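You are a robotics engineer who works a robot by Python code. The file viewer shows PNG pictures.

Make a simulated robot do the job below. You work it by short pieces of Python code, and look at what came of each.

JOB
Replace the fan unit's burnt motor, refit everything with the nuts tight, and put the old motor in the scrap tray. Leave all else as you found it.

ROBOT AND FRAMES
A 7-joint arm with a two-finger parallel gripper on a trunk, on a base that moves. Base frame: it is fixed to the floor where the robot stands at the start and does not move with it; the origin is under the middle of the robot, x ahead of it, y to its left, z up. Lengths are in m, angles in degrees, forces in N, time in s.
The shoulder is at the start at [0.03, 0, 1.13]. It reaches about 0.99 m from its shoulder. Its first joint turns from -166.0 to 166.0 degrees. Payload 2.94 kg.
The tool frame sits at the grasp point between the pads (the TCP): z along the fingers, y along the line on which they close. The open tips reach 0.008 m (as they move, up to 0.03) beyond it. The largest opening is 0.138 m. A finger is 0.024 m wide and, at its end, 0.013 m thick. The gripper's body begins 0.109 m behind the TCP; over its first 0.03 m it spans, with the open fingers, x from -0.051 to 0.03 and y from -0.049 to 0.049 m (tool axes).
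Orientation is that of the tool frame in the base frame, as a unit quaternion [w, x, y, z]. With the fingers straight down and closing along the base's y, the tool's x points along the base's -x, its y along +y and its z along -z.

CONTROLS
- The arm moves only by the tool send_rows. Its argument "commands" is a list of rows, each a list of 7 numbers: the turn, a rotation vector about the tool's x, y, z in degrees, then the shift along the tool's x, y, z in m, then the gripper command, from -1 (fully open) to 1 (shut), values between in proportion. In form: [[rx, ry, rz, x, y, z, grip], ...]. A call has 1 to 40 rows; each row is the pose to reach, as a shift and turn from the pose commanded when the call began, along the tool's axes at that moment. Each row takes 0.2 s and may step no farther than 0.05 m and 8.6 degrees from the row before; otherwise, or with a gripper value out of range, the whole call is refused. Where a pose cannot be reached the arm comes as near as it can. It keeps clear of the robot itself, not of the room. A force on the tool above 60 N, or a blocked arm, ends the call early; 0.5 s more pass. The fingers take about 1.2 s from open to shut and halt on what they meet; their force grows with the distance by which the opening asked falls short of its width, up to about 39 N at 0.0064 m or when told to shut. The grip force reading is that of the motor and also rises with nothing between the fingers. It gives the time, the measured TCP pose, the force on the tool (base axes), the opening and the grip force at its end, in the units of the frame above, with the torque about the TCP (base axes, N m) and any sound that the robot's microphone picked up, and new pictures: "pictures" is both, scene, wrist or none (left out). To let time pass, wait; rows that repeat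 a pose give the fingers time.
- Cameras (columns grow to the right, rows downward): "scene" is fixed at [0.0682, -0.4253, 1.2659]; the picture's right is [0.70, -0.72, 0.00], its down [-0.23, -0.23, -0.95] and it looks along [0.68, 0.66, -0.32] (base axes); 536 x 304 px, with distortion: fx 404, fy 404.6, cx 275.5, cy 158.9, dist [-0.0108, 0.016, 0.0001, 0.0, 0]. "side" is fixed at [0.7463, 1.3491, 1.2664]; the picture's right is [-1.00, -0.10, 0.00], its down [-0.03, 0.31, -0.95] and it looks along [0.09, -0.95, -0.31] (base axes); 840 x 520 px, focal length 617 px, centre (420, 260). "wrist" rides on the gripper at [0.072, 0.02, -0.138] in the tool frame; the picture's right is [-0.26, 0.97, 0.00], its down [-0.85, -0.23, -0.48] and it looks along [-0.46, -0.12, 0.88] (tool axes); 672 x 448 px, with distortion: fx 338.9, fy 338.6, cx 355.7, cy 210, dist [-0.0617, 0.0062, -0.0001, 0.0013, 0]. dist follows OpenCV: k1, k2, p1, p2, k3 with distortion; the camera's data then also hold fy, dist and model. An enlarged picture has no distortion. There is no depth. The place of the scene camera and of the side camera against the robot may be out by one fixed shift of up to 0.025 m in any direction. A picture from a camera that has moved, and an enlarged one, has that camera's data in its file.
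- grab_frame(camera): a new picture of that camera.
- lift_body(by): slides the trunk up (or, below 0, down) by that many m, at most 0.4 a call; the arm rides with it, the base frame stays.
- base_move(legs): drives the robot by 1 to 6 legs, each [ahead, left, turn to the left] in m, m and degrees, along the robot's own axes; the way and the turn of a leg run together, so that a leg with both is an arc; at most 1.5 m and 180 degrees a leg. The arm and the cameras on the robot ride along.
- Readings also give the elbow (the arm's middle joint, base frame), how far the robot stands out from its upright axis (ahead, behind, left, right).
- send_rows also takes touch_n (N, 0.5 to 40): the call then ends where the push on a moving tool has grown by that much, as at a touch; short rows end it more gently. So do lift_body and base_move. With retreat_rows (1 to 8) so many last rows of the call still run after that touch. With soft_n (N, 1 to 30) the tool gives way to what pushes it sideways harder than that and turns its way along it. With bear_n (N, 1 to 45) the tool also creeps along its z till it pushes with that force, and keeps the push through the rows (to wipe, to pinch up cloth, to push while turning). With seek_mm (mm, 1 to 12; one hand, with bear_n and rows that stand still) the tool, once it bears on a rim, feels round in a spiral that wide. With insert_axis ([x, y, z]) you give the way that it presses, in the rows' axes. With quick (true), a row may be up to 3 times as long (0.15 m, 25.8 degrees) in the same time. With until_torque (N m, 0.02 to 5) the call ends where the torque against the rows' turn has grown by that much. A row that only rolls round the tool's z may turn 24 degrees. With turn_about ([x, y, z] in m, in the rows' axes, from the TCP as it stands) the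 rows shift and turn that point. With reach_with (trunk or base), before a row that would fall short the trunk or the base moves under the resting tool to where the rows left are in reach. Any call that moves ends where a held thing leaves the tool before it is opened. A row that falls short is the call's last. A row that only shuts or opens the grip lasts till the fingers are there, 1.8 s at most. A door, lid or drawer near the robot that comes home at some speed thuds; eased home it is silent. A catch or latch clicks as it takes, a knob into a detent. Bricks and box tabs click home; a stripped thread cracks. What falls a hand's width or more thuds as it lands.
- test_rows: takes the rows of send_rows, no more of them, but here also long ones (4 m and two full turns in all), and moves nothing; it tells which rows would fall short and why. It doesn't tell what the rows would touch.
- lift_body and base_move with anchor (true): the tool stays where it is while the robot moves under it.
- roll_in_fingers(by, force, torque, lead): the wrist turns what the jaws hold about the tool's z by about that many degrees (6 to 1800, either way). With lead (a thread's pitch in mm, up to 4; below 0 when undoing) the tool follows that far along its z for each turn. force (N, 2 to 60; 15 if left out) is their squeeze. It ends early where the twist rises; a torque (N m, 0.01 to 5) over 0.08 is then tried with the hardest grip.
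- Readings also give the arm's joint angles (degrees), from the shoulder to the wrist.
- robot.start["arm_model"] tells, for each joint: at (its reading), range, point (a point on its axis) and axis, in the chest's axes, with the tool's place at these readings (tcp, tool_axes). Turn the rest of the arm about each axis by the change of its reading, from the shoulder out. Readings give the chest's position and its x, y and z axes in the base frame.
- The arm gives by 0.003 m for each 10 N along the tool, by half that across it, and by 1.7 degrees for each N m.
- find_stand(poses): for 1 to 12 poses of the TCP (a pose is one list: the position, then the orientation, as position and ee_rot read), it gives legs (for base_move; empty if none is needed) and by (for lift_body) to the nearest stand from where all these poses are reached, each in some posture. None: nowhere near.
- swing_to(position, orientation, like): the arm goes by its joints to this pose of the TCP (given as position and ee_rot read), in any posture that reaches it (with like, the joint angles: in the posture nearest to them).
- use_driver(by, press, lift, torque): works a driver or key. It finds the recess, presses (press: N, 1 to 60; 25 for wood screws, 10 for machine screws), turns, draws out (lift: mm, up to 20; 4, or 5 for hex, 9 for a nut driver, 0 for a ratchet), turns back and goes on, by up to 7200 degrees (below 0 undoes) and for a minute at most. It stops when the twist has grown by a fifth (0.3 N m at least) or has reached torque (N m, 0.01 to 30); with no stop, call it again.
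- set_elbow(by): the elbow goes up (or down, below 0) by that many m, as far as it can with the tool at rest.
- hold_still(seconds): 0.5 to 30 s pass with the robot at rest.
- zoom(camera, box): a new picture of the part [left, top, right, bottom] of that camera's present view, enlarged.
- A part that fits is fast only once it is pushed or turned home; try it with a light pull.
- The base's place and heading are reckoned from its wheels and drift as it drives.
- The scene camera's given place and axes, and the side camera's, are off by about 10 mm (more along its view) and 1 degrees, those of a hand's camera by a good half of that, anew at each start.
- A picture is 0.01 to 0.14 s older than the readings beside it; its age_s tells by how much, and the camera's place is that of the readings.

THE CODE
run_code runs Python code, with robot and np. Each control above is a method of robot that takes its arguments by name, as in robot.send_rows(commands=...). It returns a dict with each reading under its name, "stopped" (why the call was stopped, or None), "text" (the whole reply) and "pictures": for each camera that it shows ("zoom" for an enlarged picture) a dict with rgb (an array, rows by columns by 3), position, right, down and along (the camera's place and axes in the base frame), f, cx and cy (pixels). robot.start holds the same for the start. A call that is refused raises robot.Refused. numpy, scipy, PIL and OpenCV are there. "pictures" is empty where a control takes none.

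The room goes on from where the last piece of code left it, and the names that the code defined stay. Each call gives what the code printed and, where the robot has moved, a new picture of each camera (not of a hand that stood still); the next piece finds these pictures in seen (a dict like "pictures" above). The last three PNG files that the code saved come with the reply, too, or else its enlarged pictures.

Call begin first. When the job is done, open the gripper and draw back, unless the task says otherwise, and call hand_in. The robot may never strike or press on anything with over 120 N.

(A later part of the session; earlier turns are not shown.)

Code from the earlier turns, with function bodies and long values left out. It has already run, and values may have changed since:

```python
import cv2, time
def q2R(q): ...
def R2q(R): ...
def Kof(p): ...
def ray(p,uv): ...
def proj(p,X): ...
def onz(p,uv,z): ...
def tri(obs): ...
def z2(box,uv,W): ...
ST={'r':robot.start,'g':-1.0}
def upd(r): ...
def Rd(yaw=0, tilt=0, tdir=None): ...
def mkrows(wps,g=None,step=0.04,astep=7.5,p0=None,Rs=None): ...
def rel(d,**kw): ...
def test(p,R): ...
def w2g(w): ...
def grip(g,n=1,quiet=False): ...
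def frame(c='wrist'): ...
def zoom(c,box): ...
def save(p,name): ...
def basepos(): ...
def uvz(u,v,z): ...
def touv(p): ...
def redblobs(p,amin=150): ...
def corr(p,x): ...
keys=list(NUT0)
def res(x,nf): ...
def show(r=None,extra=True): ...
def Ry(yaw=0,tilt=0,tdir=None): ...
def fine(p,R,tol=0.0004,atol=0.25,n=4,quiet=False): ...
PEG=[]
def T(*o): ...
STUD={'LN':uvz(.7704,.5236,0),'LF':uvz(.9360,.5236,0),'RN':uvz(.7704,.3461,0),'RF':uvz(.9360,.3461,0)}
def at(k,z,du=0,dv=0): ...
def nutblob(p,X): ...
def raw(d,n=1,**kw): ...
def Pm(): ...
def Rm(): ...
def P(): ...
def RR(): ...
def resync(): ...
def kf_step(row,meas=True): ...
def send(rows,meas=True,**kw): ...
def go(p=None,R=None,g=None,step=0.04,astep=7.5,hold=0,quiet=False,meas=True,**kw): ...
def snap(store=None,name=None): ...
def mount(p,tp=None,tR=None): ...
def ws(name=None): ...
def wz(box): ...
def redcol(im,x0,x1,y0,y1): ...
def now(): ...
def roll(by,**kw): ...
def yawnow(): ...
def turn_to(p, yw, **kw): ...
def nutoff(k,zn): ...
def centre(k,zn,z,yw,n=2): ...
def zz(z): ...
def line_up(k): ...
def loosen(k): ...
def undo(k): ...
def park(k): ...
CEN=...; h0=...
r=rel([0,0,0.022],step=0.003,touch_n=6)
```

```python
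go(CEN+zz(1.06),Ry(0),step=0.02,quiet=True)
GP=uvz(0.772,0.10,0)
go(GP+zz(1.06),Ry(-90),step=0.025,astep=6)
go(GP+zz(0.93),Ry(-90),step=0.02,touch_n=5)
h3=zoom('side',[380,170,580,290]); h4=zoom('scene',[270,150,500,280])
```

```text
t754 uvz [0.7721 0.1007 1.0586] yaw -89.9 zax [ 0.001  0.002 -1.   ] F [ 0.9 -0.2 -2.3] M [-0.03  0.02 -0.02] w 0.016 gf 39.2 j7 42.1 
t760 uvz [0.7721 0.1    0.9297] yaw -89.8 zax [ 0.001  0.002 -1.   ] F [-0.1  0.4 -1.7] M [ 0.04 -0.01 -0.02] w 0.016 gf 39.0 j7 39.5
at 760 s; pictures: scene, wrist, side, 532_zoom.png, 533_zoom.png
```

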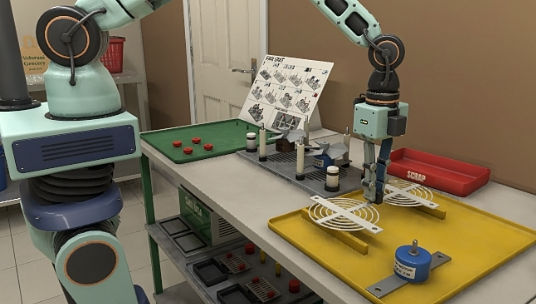

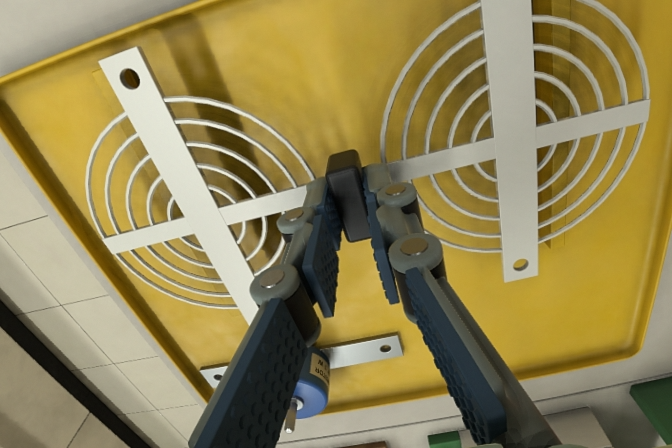

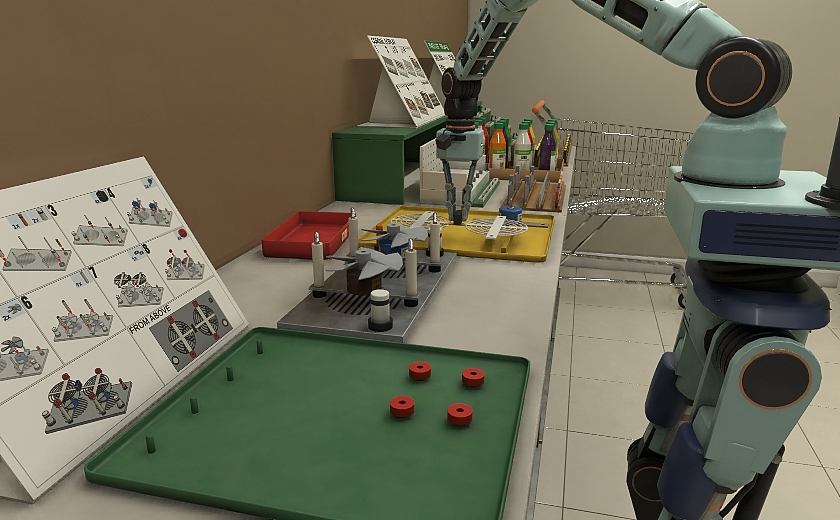

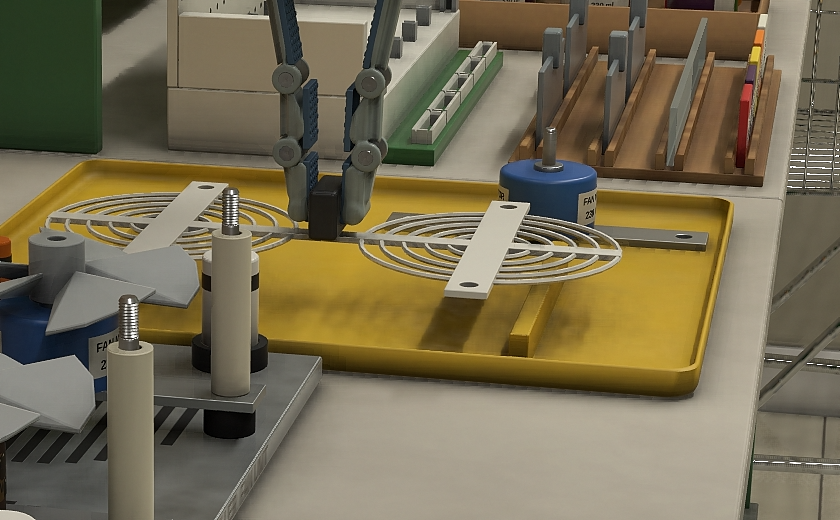

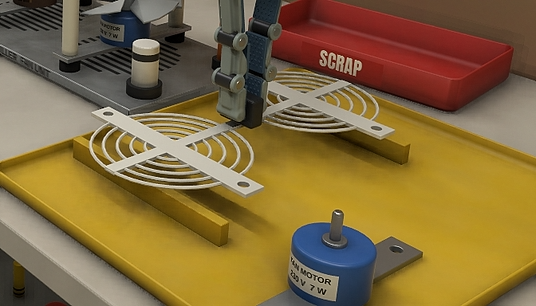

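```python
r=go(GP+zz(0.90),Ry(-90),step=0.0015,touch_n=3)
upd(robot.hold_still(seconds=1)); show()
GREST=(P(),RR())
gd2=ws()
grip(w2g(0.034)); gd3=ws('gd3.png')
go(GP+zz(0.96),Ry(-90),step=0.015,quiet=True)
go(GP+zz(1.06),Ry(-90),quiet=True)
MC=(STUD['LN']+STUD['LF'])/2; print(touv(MC))
go(MC+zz(1.04),Ry(0),g=w2g(0.05))
f0=wz([230,60,480,260])
f1=zoom('side',[299,215,439,302]); save(f0,'f0.png'); save(f1,'f1.png')
```

```text
t763 uvz [0.77   0.0998 0.9149] yaw -89.8 zax [-0.002  0.001 -1.   ] F [-0.4 -0.5 -1.6] M [ 0.01  0.06 -0.01] w 0.016 gf 38.8 j7 39.2 | STOP: stopped in row 14: the force on the tool changed by as much as was asked; the commanded pose now lies on the row's line, as far along as the tool got
t764 uvz [0.7701 0.0997 0.915 ] yaw -89.8 zax [ 0.001  0.002 -1.   ] F [-0.1 -0.3 -2.6] M [-0.03  0.01 -0.02] w 0.016 gf 39.1 j7 39.2 
    mean force [-0.04 -0.19 -2.15]
t765 uvz [0.7702 0.0996 0.9152] yaw -89.8 zax [ 0.001  0.002 -1.   ] F [-0.  -0.4 -0.6] M [ 0.02  0.   -0.01] w 0.0346 gf 0.5 j7 39.2 
    mean force [-0.22  0.14 -0.43]
[0.8525 0.5225 0.    ]
t771 uvz [0.8527 0.5237 1.0389] yaw -0.3 zax [ 0.    -0.006 -1.   ] F [ 0.7  0.8 -0.8] M [ 0.   -0.01  0.02] w 0.0506 gf 0.0 j7 8.4
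at 771 s; pictures: scene, wrist, side, gd3.png, f0.png, f1.png
```

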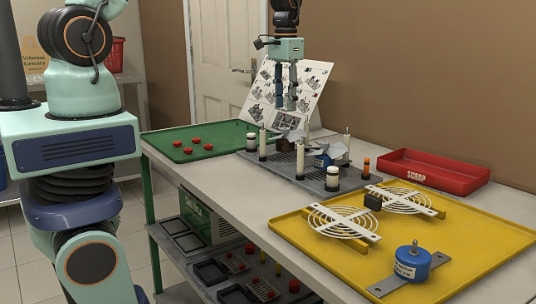

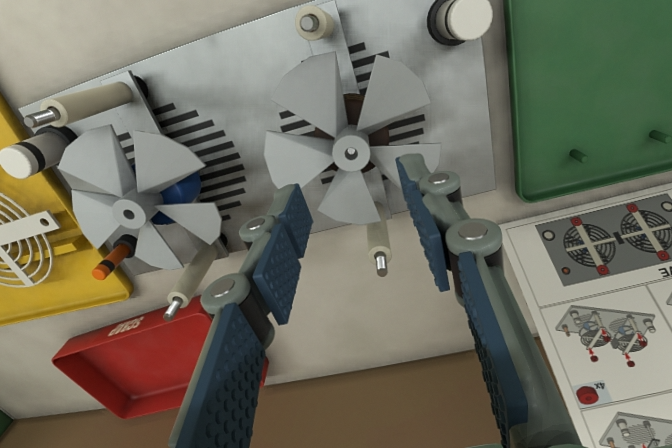

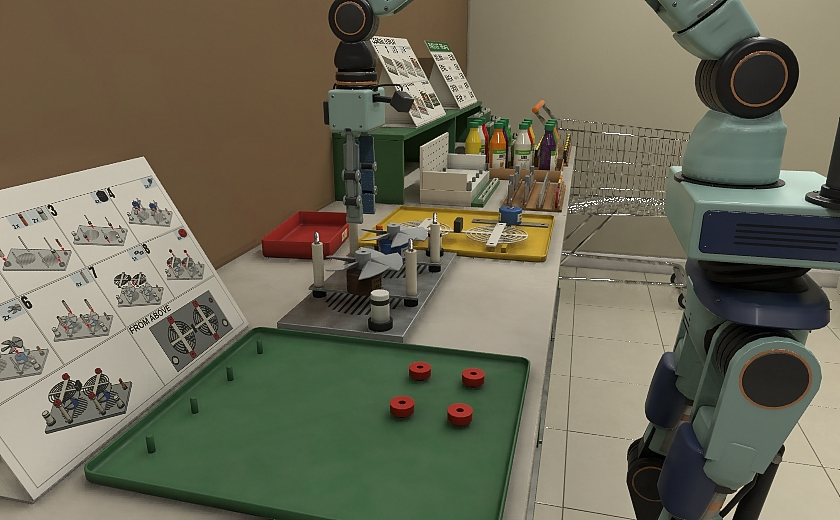

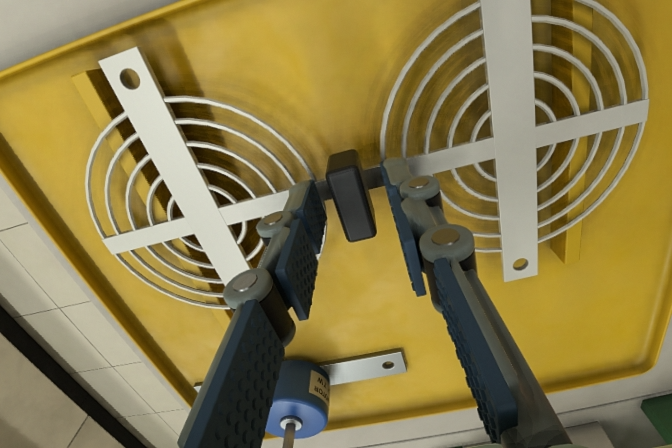

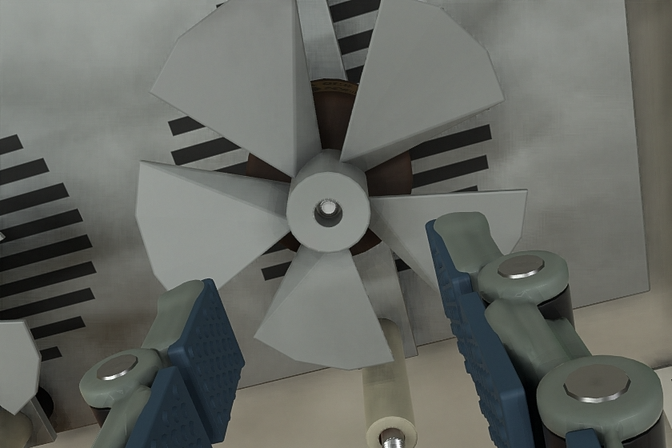

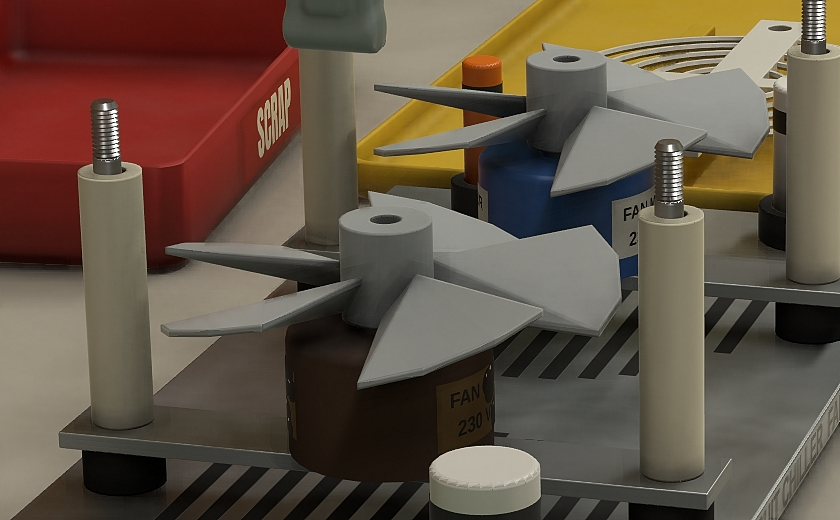

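```python
def zat(X,half=56):
    p=mount(dict(robot.start['pictures']['wrist']),P(),RR()); c=proj(p,X)
    hw,hh=half,half*448/672
    cx=np.clip(c[0],hw,672-hw); cy=np.clip(c[1],hh,448-hh)
    return wz([cx-hw,cy-hh,cx+hw,cy+hh])
def circ(im,p,X,r,col=(0,255,0),n=48,Rax=None):
    t=np.linspace(0,2*np.pi,n+1); D=np.stack([np.cos(t),np.sin(t),0*t],1)*r
    if Rax is not None: D=D@Rax.T
    uv=proj(p,np.array(X)+D)
    cv2.polylines(im,[np.round(uv*16).astype(np.int32)],False,col,1,cv2.LINE_AA,4)
def crop(p,X,s=110,marks=(),k=2):
    im=np.ascontiguousarray(np.asarray(p['rgb']).astype(np.uint8))
    c=proj(p,X); x0,y0=int(round(c[0]))-s,int(round(c[1]))-s
    q=dict(p); q['f']=p['f']*k; q['fy']=p.get('fy',p['f'])*k; q['cx']=(p['cx']-x0)*k; q['cy']=(p['cy']-y0)*k
    M=np.array([[k,0,-x0*k],[0,k,-y0*k]],float)
    im=cv2.warpAffine(im,M,(2*s*k,2*s*k),flags=cv2.INTER_CUBIC); q['rgb']=im.copy()
    for Xm,r in marks: circ(im,q,Xm,r)
    return im,q
SVW={k:[] for k in ['LN','LF','H']}
tiles=[]
for k,X in (('LN',at('LN',0.980)),('H',MC+zz(0.955)),('LF',at('LF',0.980))):
    row=[]
    for yw in (0,90,-90):
        q=X.copy(); q[2]=1.03; turn_to(q,yw); upd(robot.hold_still(seconds=0.5))
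        z=zat(X); im,c=crop(z,X,s=100,marks=[(X,0.003 if k!='H' else 0.0125)]); SVW[k].append(c); row.append(im)
    tiles.append(np.hstack(row))
save(np.vstack(tiles),'studs.png')
```

```text
at 809 s; pictures: scene, wrist, side, studs.png
```

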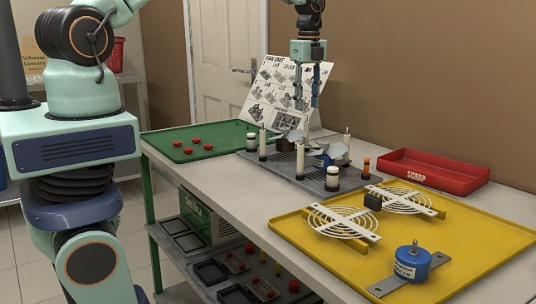

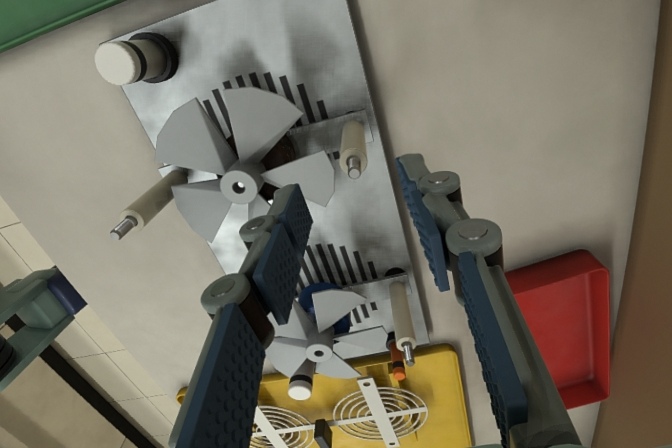

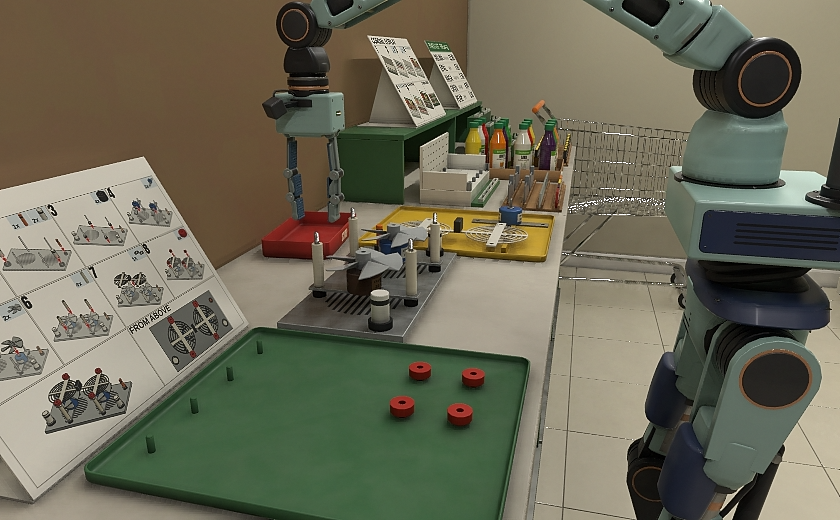

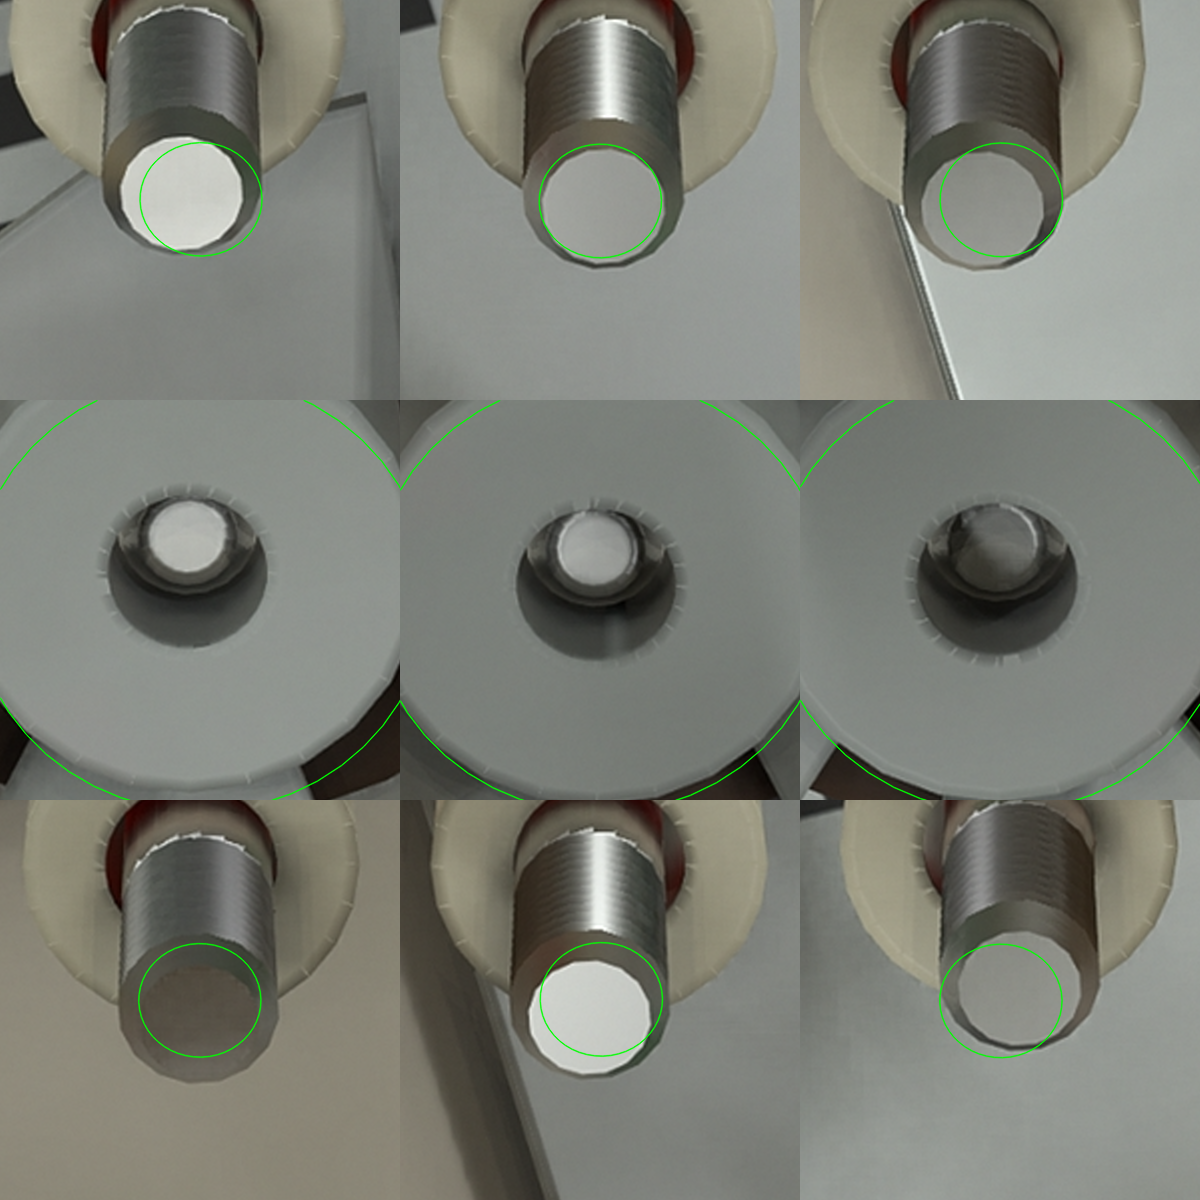

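```python
TIP={}
for k,uvs in (('LN',[(182,193),(203,206),(182,208)]),('H',[(188,172),(196,185),(198,181)]),('LF',[(198,223),(190,218),(218,188)])):
    X,e=tri(list(zip(SVW[k],uvs))); TIP[k]=X; print(k,touv(X),e)
for k in ('LN','LF'):
    q=TIP[k].copy(); q[2]=0; STUD[k]=q
MC=(STUD['LN']+STUD['LF'])/2; print(touv(MC))
turn_to(at('LF',1.03),0,g=w2g(0.034))
# tips 24 mm below the spacer's top (0.962)
r=go(at('LF',0.968),Ry(0),step=0.005,touch_n=4)
sp0=wz([280,130,430,260]); sp1=zoom('side',[269,215,409,302])
```

```text
LN [0.7703 0.5229 0.9808] [0.5, 0.5, 0.4]
H [0.8523 0.5223 0.9518] [0.6, 0.5, 0.1]
LF [0.9348 0.5221 0.9806] [0.6, 0.3, 0.4]
[0.8526 0.5225 0.    ]
t814 uvz [0.9348 0.5229 0.9672] yaw 0.2 zax [-0.     0.002 -1.   ] F [ 0.3 -0.7 -0.6] M [-0.    0.03  0.02] w 0.0344 gf 0.0 j7 6.6
at 814 s; pictures: scene, wrist, side, 581_zoom.png, 582_zoom.png
```

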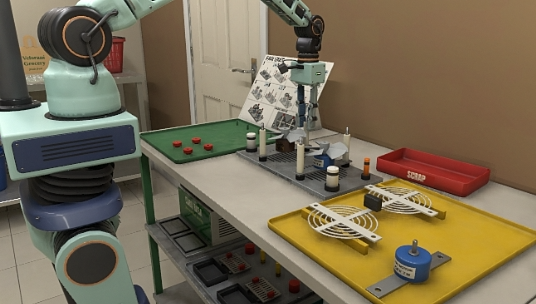

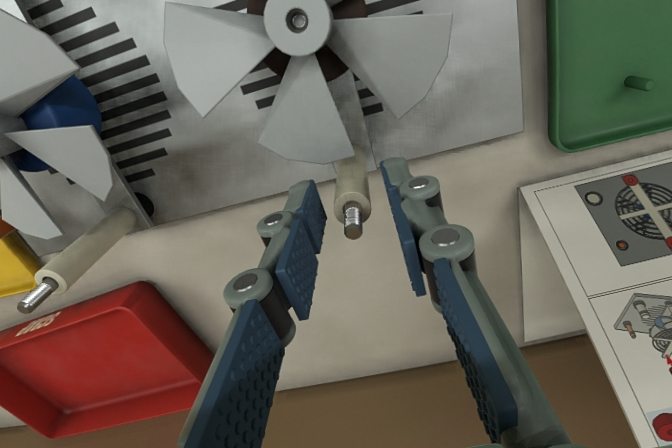

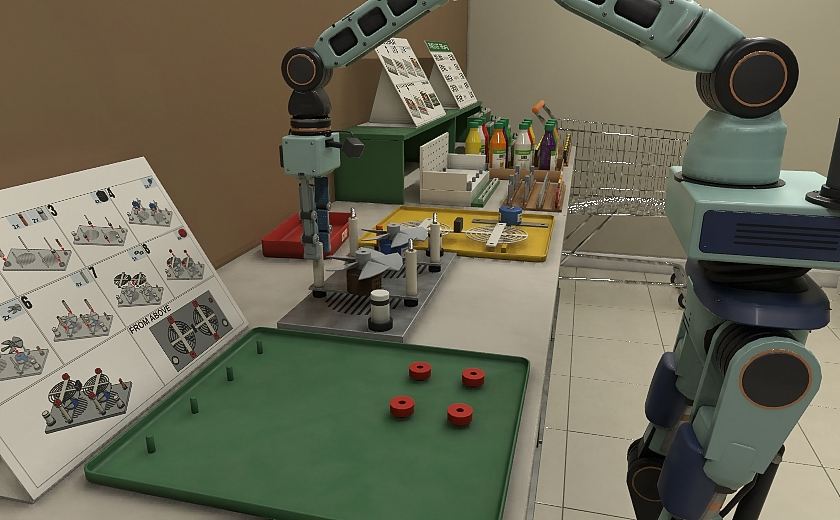

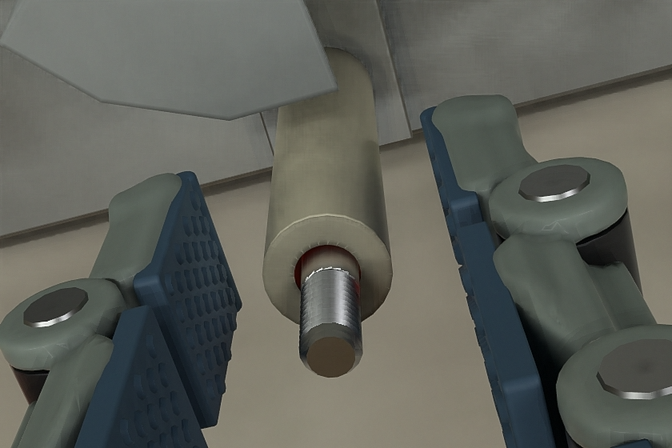

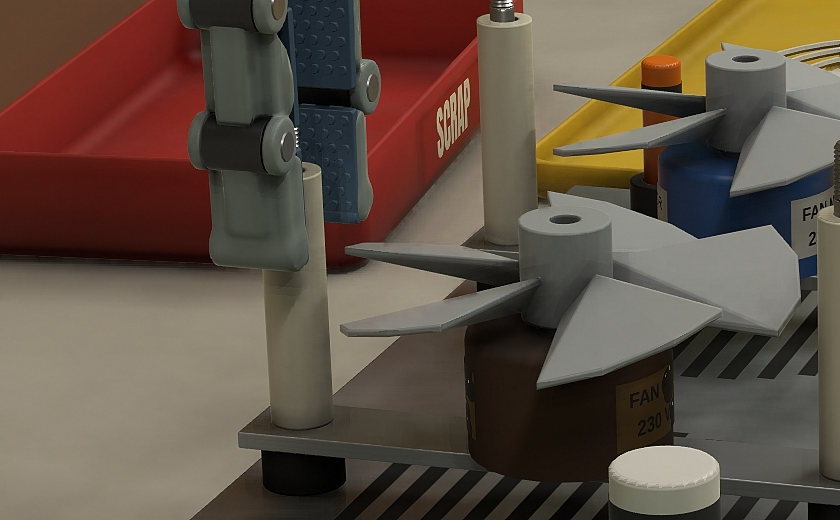

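```python
grip(1.0); upd(robot.hold_still(seconds=0.5)); show()
SP={'LF':dict(p=P(),R=RR())}
for i in range(3):
    r=rel([0,0,0.035],step=0.005,touch_n=6,hold=2)
    if r['stopped']: break
sp2=wz([280,130,430,260]); sp3=zoom('side',[249,170,389,257])
```

```text
t815 uvz [0.9348 0.5229 0.9672] yaw 0.2 zax [-0.     0.002 -1.   ] F [ 0.5 -0.1 -0.5] M [-0.01 -0.02 -0.01] w 0.018 gf 38.8 j7 6.6 
    mean force [-0.01  0.21 -0.13]
t816 uvz [0.9348 0.5229 0.9672] yaw 0.2 zax [-0.     0.002 -1.   ] F [ 0.8 -0.6 -0.1] M [ 0.04  0.02 -0.03] w 0.018 gf 38.6 j7 6.6 
    mean force [ 0.2  -0.05 -0.2 ]
t818 uvz [0.9349 0.5229 1.0039] yaw 0.2 zax [-0.     0.002 -1.   ] F [0.2 0.4 0.8] M [0.03 0.01 0.04] w 0.018 gf 38.7 j7 6.6 
    mean force [ 0.01 -0.17  0.08]
t820 uvz [0.935  0.523  1.0383] yaw 0.2 zax [-0.     0.002 -1.   ] F [-0.2 -0.   0.5] M [ 0.    0.   -0.01] w 0.018 gf 38.7 j7 6.6 
    mean force [-0.03  0.19 -0.06]
t822 uvz [0.935  0.5226 1.0743] yaw 0.2 zax [-0.     0.002 -1.   ] F [-0.4  0.2 -0.8] M [0.01 0.01 0.  ] w 0.018 gf 39.1 j7 6.6 
    mean force [ 0.24 -0.25  0.09]
at 822 s; pictures: scene, wrist, side, 589_zoom.png, 590_zoom.png
```

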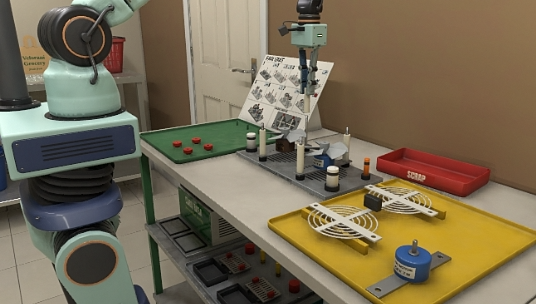

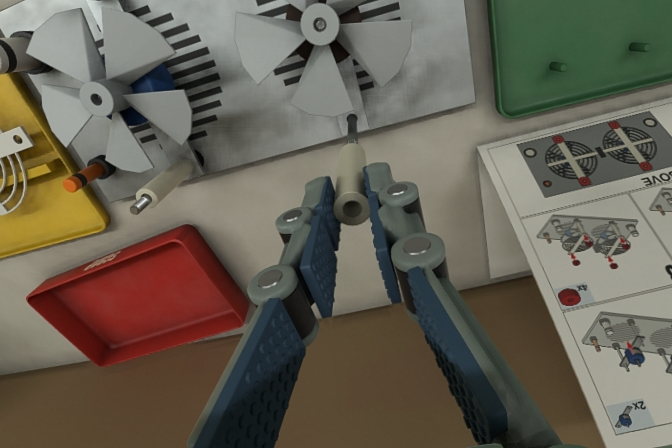

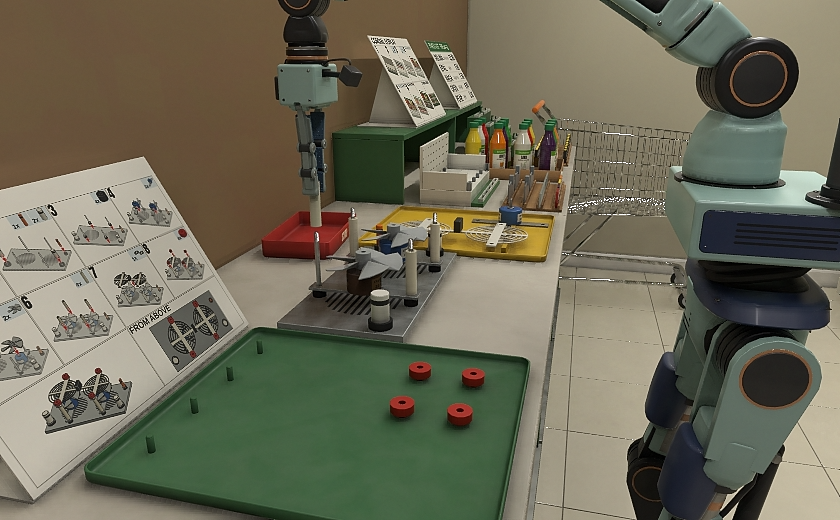

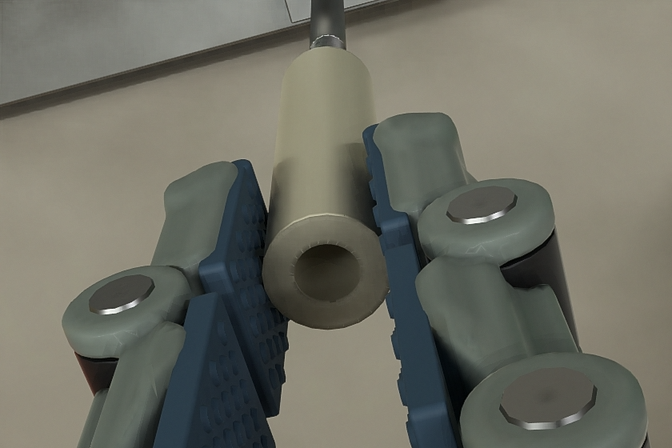

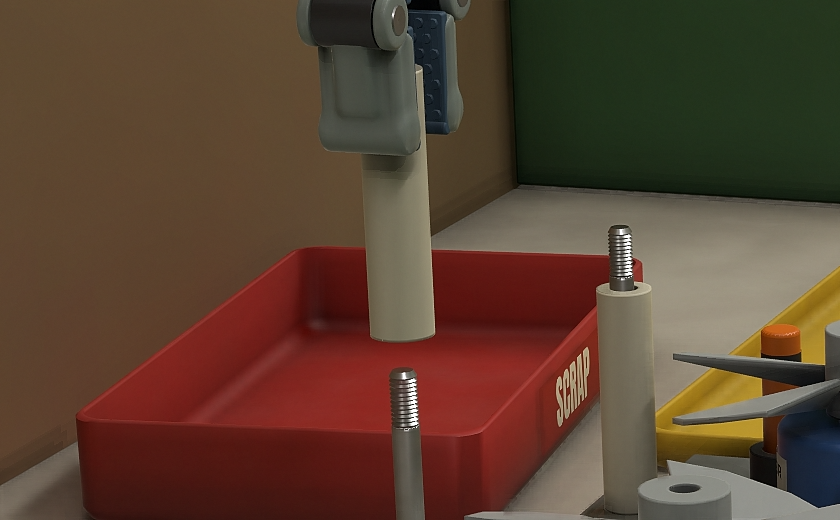

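```python
PG=PEG[0].copy(); PG[2]=0
go(uvz(0.91,0.7267,1.07),Ry(0),step=0.03,quiet=True)
go(uvz(0.92,0.7267,0.99),Ry(0),step=0.03,quiet=True)
print(test(PG+zz(0.934),Ry(0)))
go(PG+zz(0.975),Ry(0),step=0.01)
go(PG+zz(0.962),Ry(0),step=0.004,touch_n=3); print(ST['r']['joint angles'])
a=zoom('side',[190,285,330,372]); b=zoom('scene',[195,85,285,145]); c=wz([296,100,408,175])
```

```text
every row is in reach
t826 uvz [0.9447 0.7262 0.9748] yaw 0.2 zax [-0.     0.002 -1.   ] F [-0.5 -0.2 -0.7] M [-0.01 -0.04 -0.01] w 0.018 gf 38.6 j7 23.4 
t827 uvz [0.9427 0.7273 0.9614] yaw 0.2 zax [-0.     0.002 -1.   ] F [-0.2  1.  -0.3] M [-0.02 -0.04 -0.04] w 0.018 gf 38.7 j7 23.5 
[-23.3, 73.6, 0.8, 32.8, -0.7, 73.5, 23.5]
at 827 s; pictures: scene, wrist, side, 597_zoom.png, 598_zoom.png, 599_zoom.png
```

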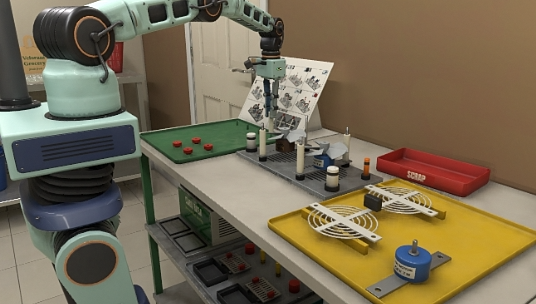

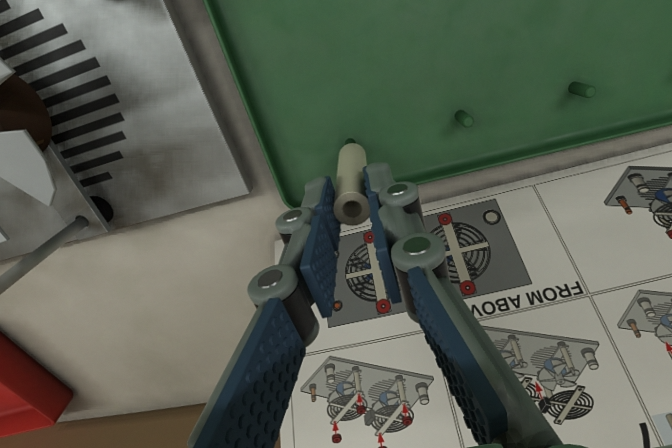

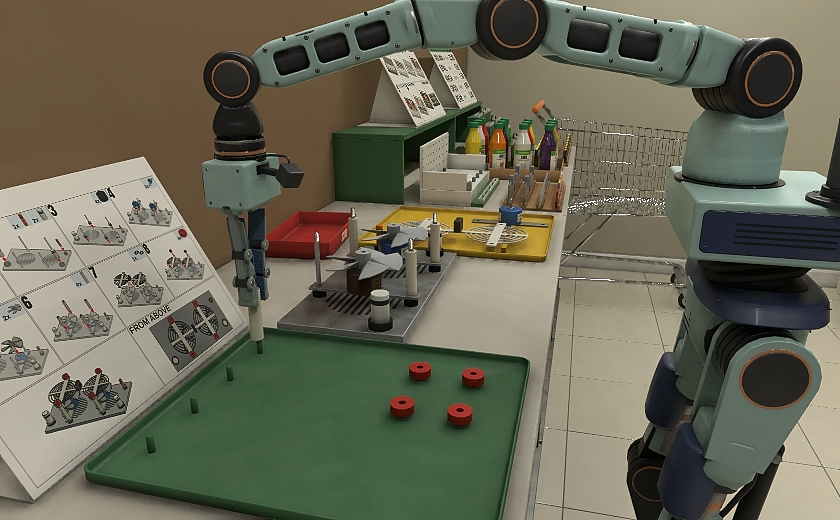

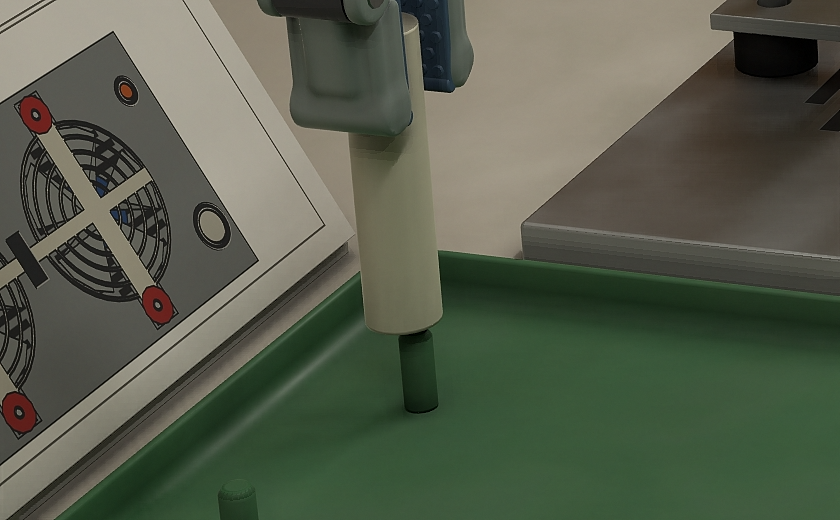

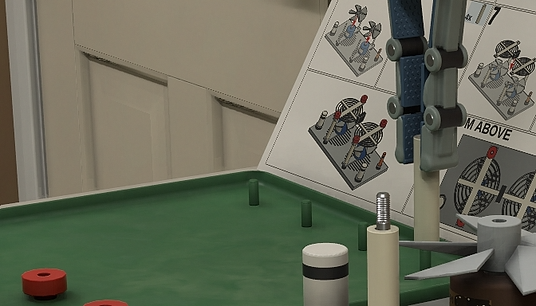

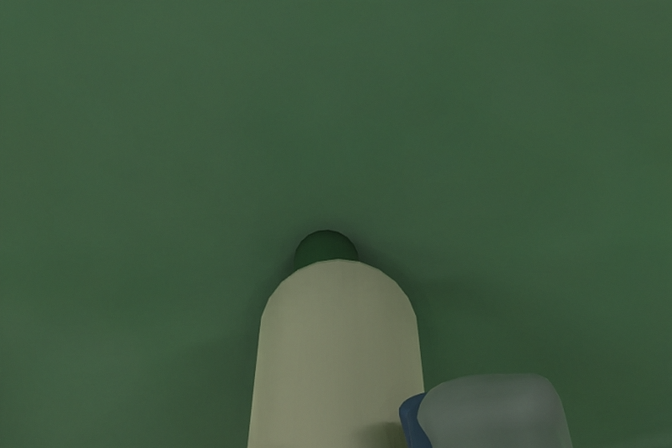

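```python
PG=PG+uvz(-0.002,-0.0011,0)
go(PG+zz(0.959),Ry(0),step=0.004,touch_n=3,hold=1)
a=zoom('side',[190,285,330,372]); c=wz([296,100,408,175])
r=go(PG+zz(0.928),Ry(0),step=0.0015,touch_n=3)
upd(robot.hold_still(seconds=1)); show()
a2=zoom('side',[190,285,330,372])
```

```text
t828 uvz [0.9424 0.7246 0.9599] yaw 0.2 zax [ 0.002  0.002 -1.   ] F [ 0.1 -0.2 -0.2] M [-0.03  0.04 -0.03] w 0.018 gf 38.3 j7 23.4 
t832 uvz [0.9411 0.7244 0.937 ] yaw 0.2 zax [-0.     0.002 -1.   ] F [ 0.  -1.  -0.1] M [0.01 0.   0.  ] w 0.018 gf 39.5 j7 23.4 | STOP: stopped in row 17: the force on the tool changed by as much as was asked; the commanded pose now lies on the row's line, as far along as the tool got
t833 uvz [0.9411 0.7244 0.937 ] yaw 0.2 zax [-0.     0.002 -1.   ] F [0.3 0.9 0.2] M [-0.04  0.04 -0.01] w 0.018 gf 38.4 j7 23.4 
    mean force [-0.17 -0.13 -0.26]
at 833 s; pictures: scene, wrist, side, 602_zoom.png, 603_zoom.png, 606_zoom.png
```

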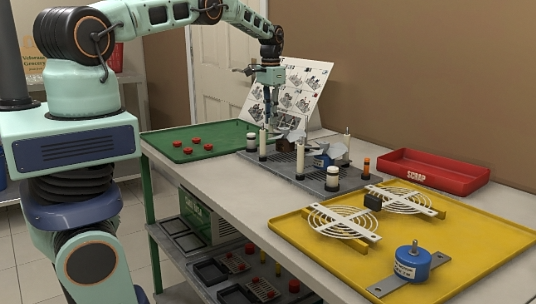

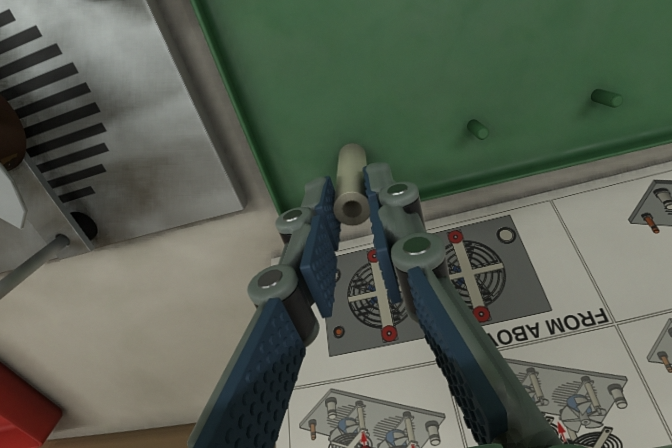

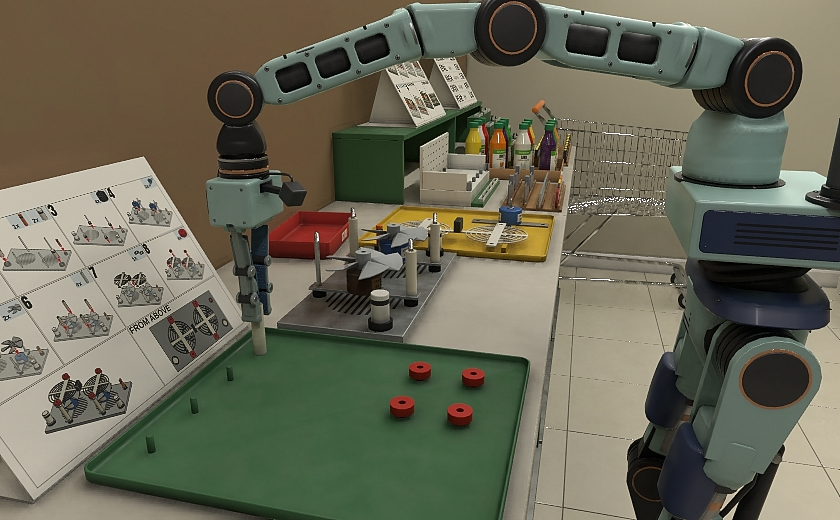

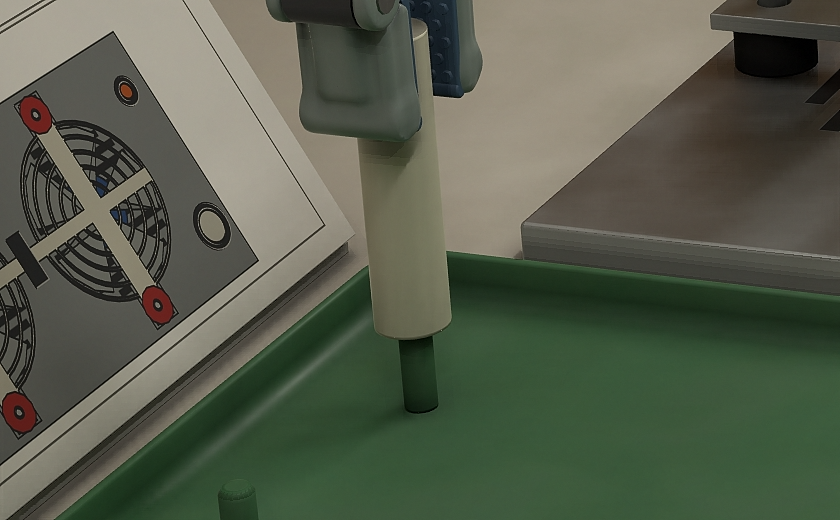

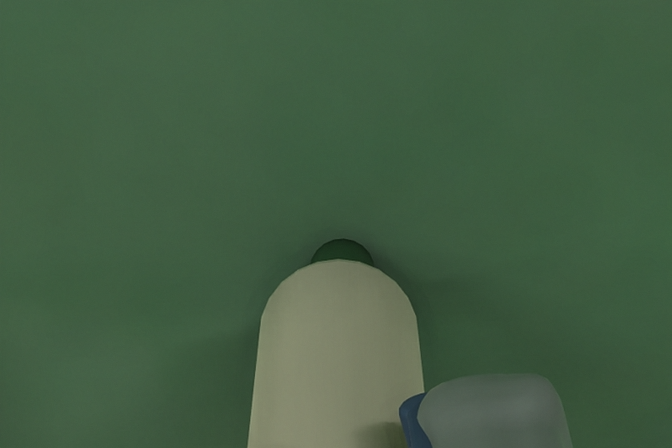

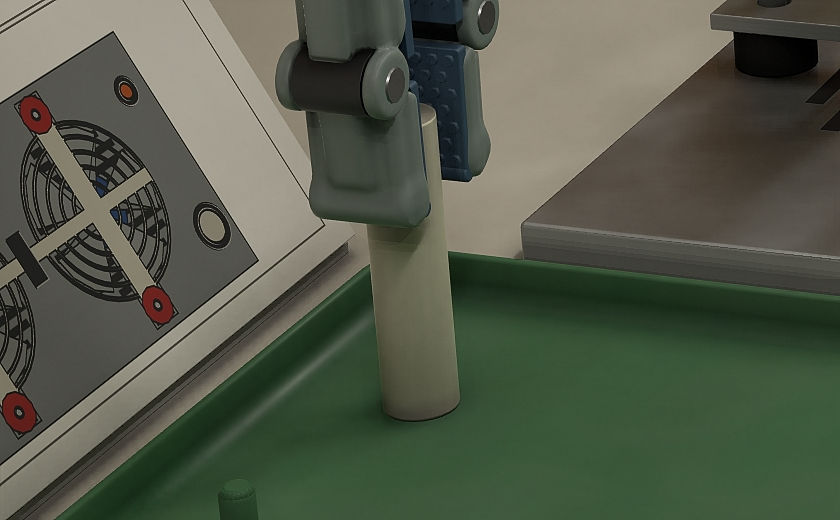

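```python
SP['LF']['park']=P()
grip(w2g(0.036),quiet=True)
go(PG+zz(0.975),Ry(0),step=0.01,quiet=True)
go(uvz(0.90,0.71,1.04),Ry(0),quiet=True)
go(at('LN',1.04),Ry(0),quiet=True)
go(at('LN',1.02),Ry(0),quiet=True)
z=zat(TIP['LN']); im,c=crop(z,TIP['LN'],s=100,marks=[(TIP['LN'],0.003)]); save(im,'chk.png')
r=go(at('LN',0.968),Ry(0),step=0.005,touch_n=4)
sp4=wz([280,130,430,260])
if not r['stopped']:
    grip(1.0); SP['LN']=dict(p=P(),R=RR())
    for i in range(3):
        r=rel([0,0,0.035],step=0.005,touch_n=6,hold=2)
        if r['stopped']: break
    sp5=wz([280,130,430,260]); save(sp5,'sp5.png')
```

```text
t840 uvz [0.7712 0.5236 0.9679] yaw -0.3 zax [ 0.  0. -1.] F [-0.5  0.2  0. ] M [-0.02  0.02  0.  ] w 0.0361 gf 0.0 j7 9.4 
t841 uvz [0.7708 0.5233 0.9677] yaw -0.3 zax [ 0.  0. -1.] F [-0.2  0.2 -0.1] M [0.   0.04 0.01] w 0.018 gf 39.2 j7 9.4 
    mean force [ 0.16 -0.02 -0.04]
t844 uvz [0.7703 0.5229 1.0037] yaw -0.3 zax [ 0.  0. -1.] F [ 0.8 -1.   0.7] M [ 0.02  0.   -0.02] w 0.018 gf 38.8 j7 9.3 
    mean force [-0.09  0.19 -0.16]
t846 uvz [0.7712 0.5236 1.0385] yaw -0.3 zax [ 0.  0. -1.] F [-0.3 -0.7 -0.6] M [ 0.02 -0.02 -0.02] w 0.018 gf 38.7 j7 9.4 
    mean force [ 0.06  0.19 -0.08]
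t848 uvz [0.771  0.5223 1.0729] yaw -0.3 zax [ 0.  0. -1.] F [ 0.6  0.3 -0.1] M [-0.01 -0.    0.03] w 0.018 gf 38.8 j7 9.4 
    mean force [-0.23 -0.15  0.38]
at 848 s; pictures: scene, wrist, side, chk.png, sp5.png
```

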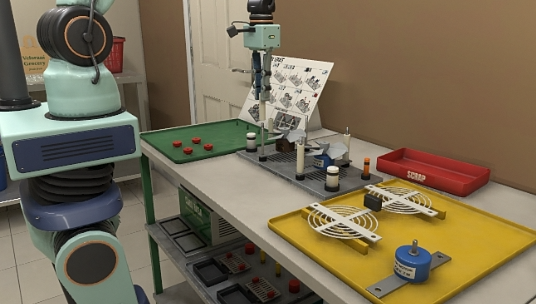

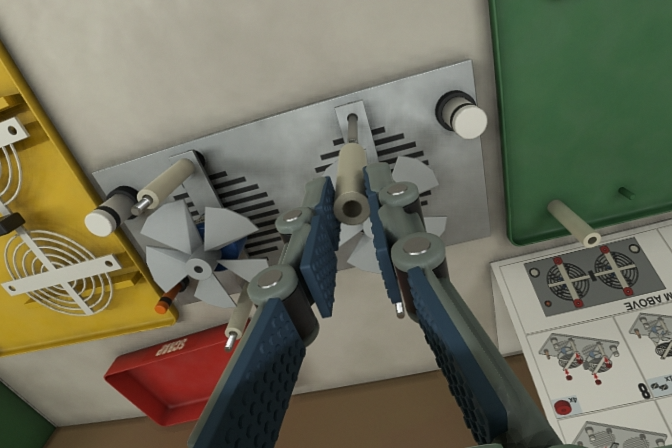

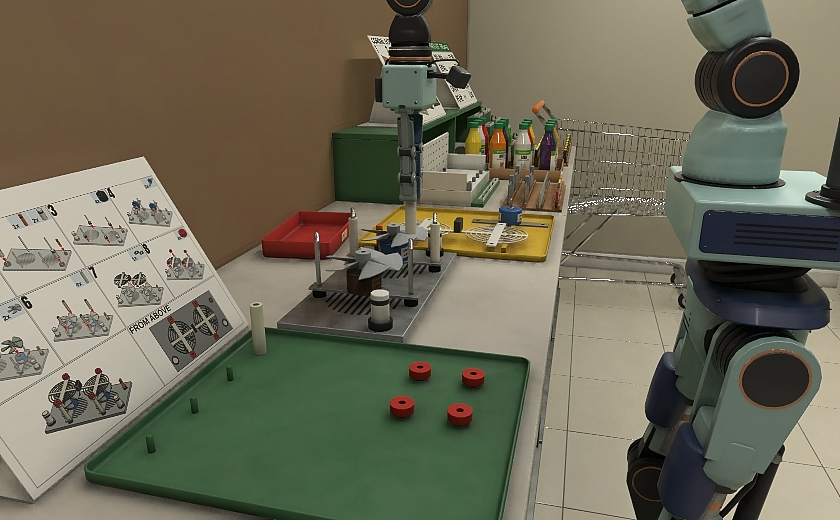

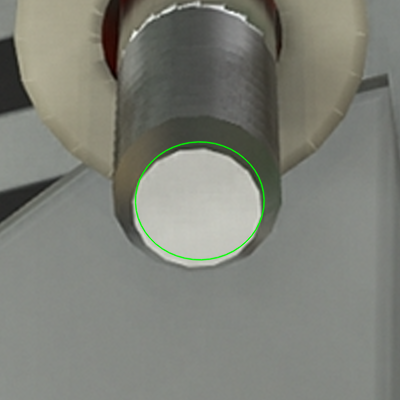

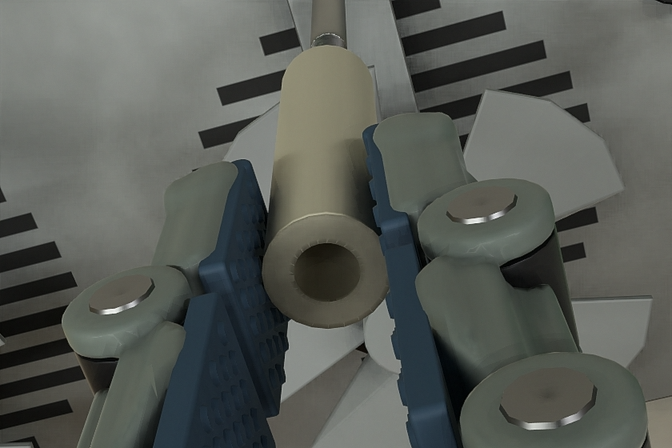

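```python
S2=uvz(0.86,0.725,0)
go(S2+zz(1.07),Ry(0),step=0.03,quiet=True)
go(S2+zz(0.946),Ry(0),step=0.025,quiet=True)
r=go(S2+zz(0.928),Ry(0),step=0.001,touch_n=2.5)
upd(robot.hold_still(seconds=1)); show()
SP['LN']['park']=P()
if r['stopped']:
    grip(w2g(0.0165),quiet=True); show()
    grip(w2g(0.036),quiet=True)
    go(S2+zz(0.975),Ry(0),step=0.008,quiet=True)
    go(S2+zz(1.04),Ry(0),quiet=True)
    go(MC+zz(1.04),Ry(0),g=w2g(0.042),quiet=True)
    go(MC+zz(0.995),Ry(0),step=0.02)
    f2=zoom('side',[299,215,439,302]); f3=wz([240,90,470,270]); f4=zoom('scene',[245,105,335,165])
```

```text
t854 uvz [0.8591 0.7237 0.9382] yaw 0.3 zax [ 0.002 -0.004 -1.   ] F [-0.6 -0.2 -1.2] M [ 0.   -0.01  0.03] w 0.018 gf 38.8 j7 27.1 | STOP: stopped in row 11: the force on the tool changed by as much as was asked; the commanded pose now lies on the row's line, as far along as the tool got
t855 uvz [0.8592 0.7237 0.9382] yaw 0.3 zax [ 0.    -0.004 -1.   ] F [-0.   0.7  0.5] M [-0.06 -0.01 -0.02] w 0.018 gf 38.4 j7 27.1 
    mean force [ 0.05  0.29 -0.12]
t856 uvz [0.8592 0.7237 0.9382] yaw 0.3 zax [ 0.    -0.004 -1.   ] F [-0.  -0.4  0. ] M [0.01 0.01 0.05] w 0.018 gf 10.8 j7 27.1 
    mean force [0.18 0.2  0.  ]
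t861 uvz [0.8527 0.5234 0.9941] yaw 0.3 zax [ 0.    -0.004 -1.   ] F [-0.4 -0.4  0.6] M [ 0.01  0.   -0.03] w 0.0418 gf 0.0 j7 8.0
at 861 s; pictures: scene, wrist, side, 632_zoom.png, 633_zoom.png, 634_zoom.png
```

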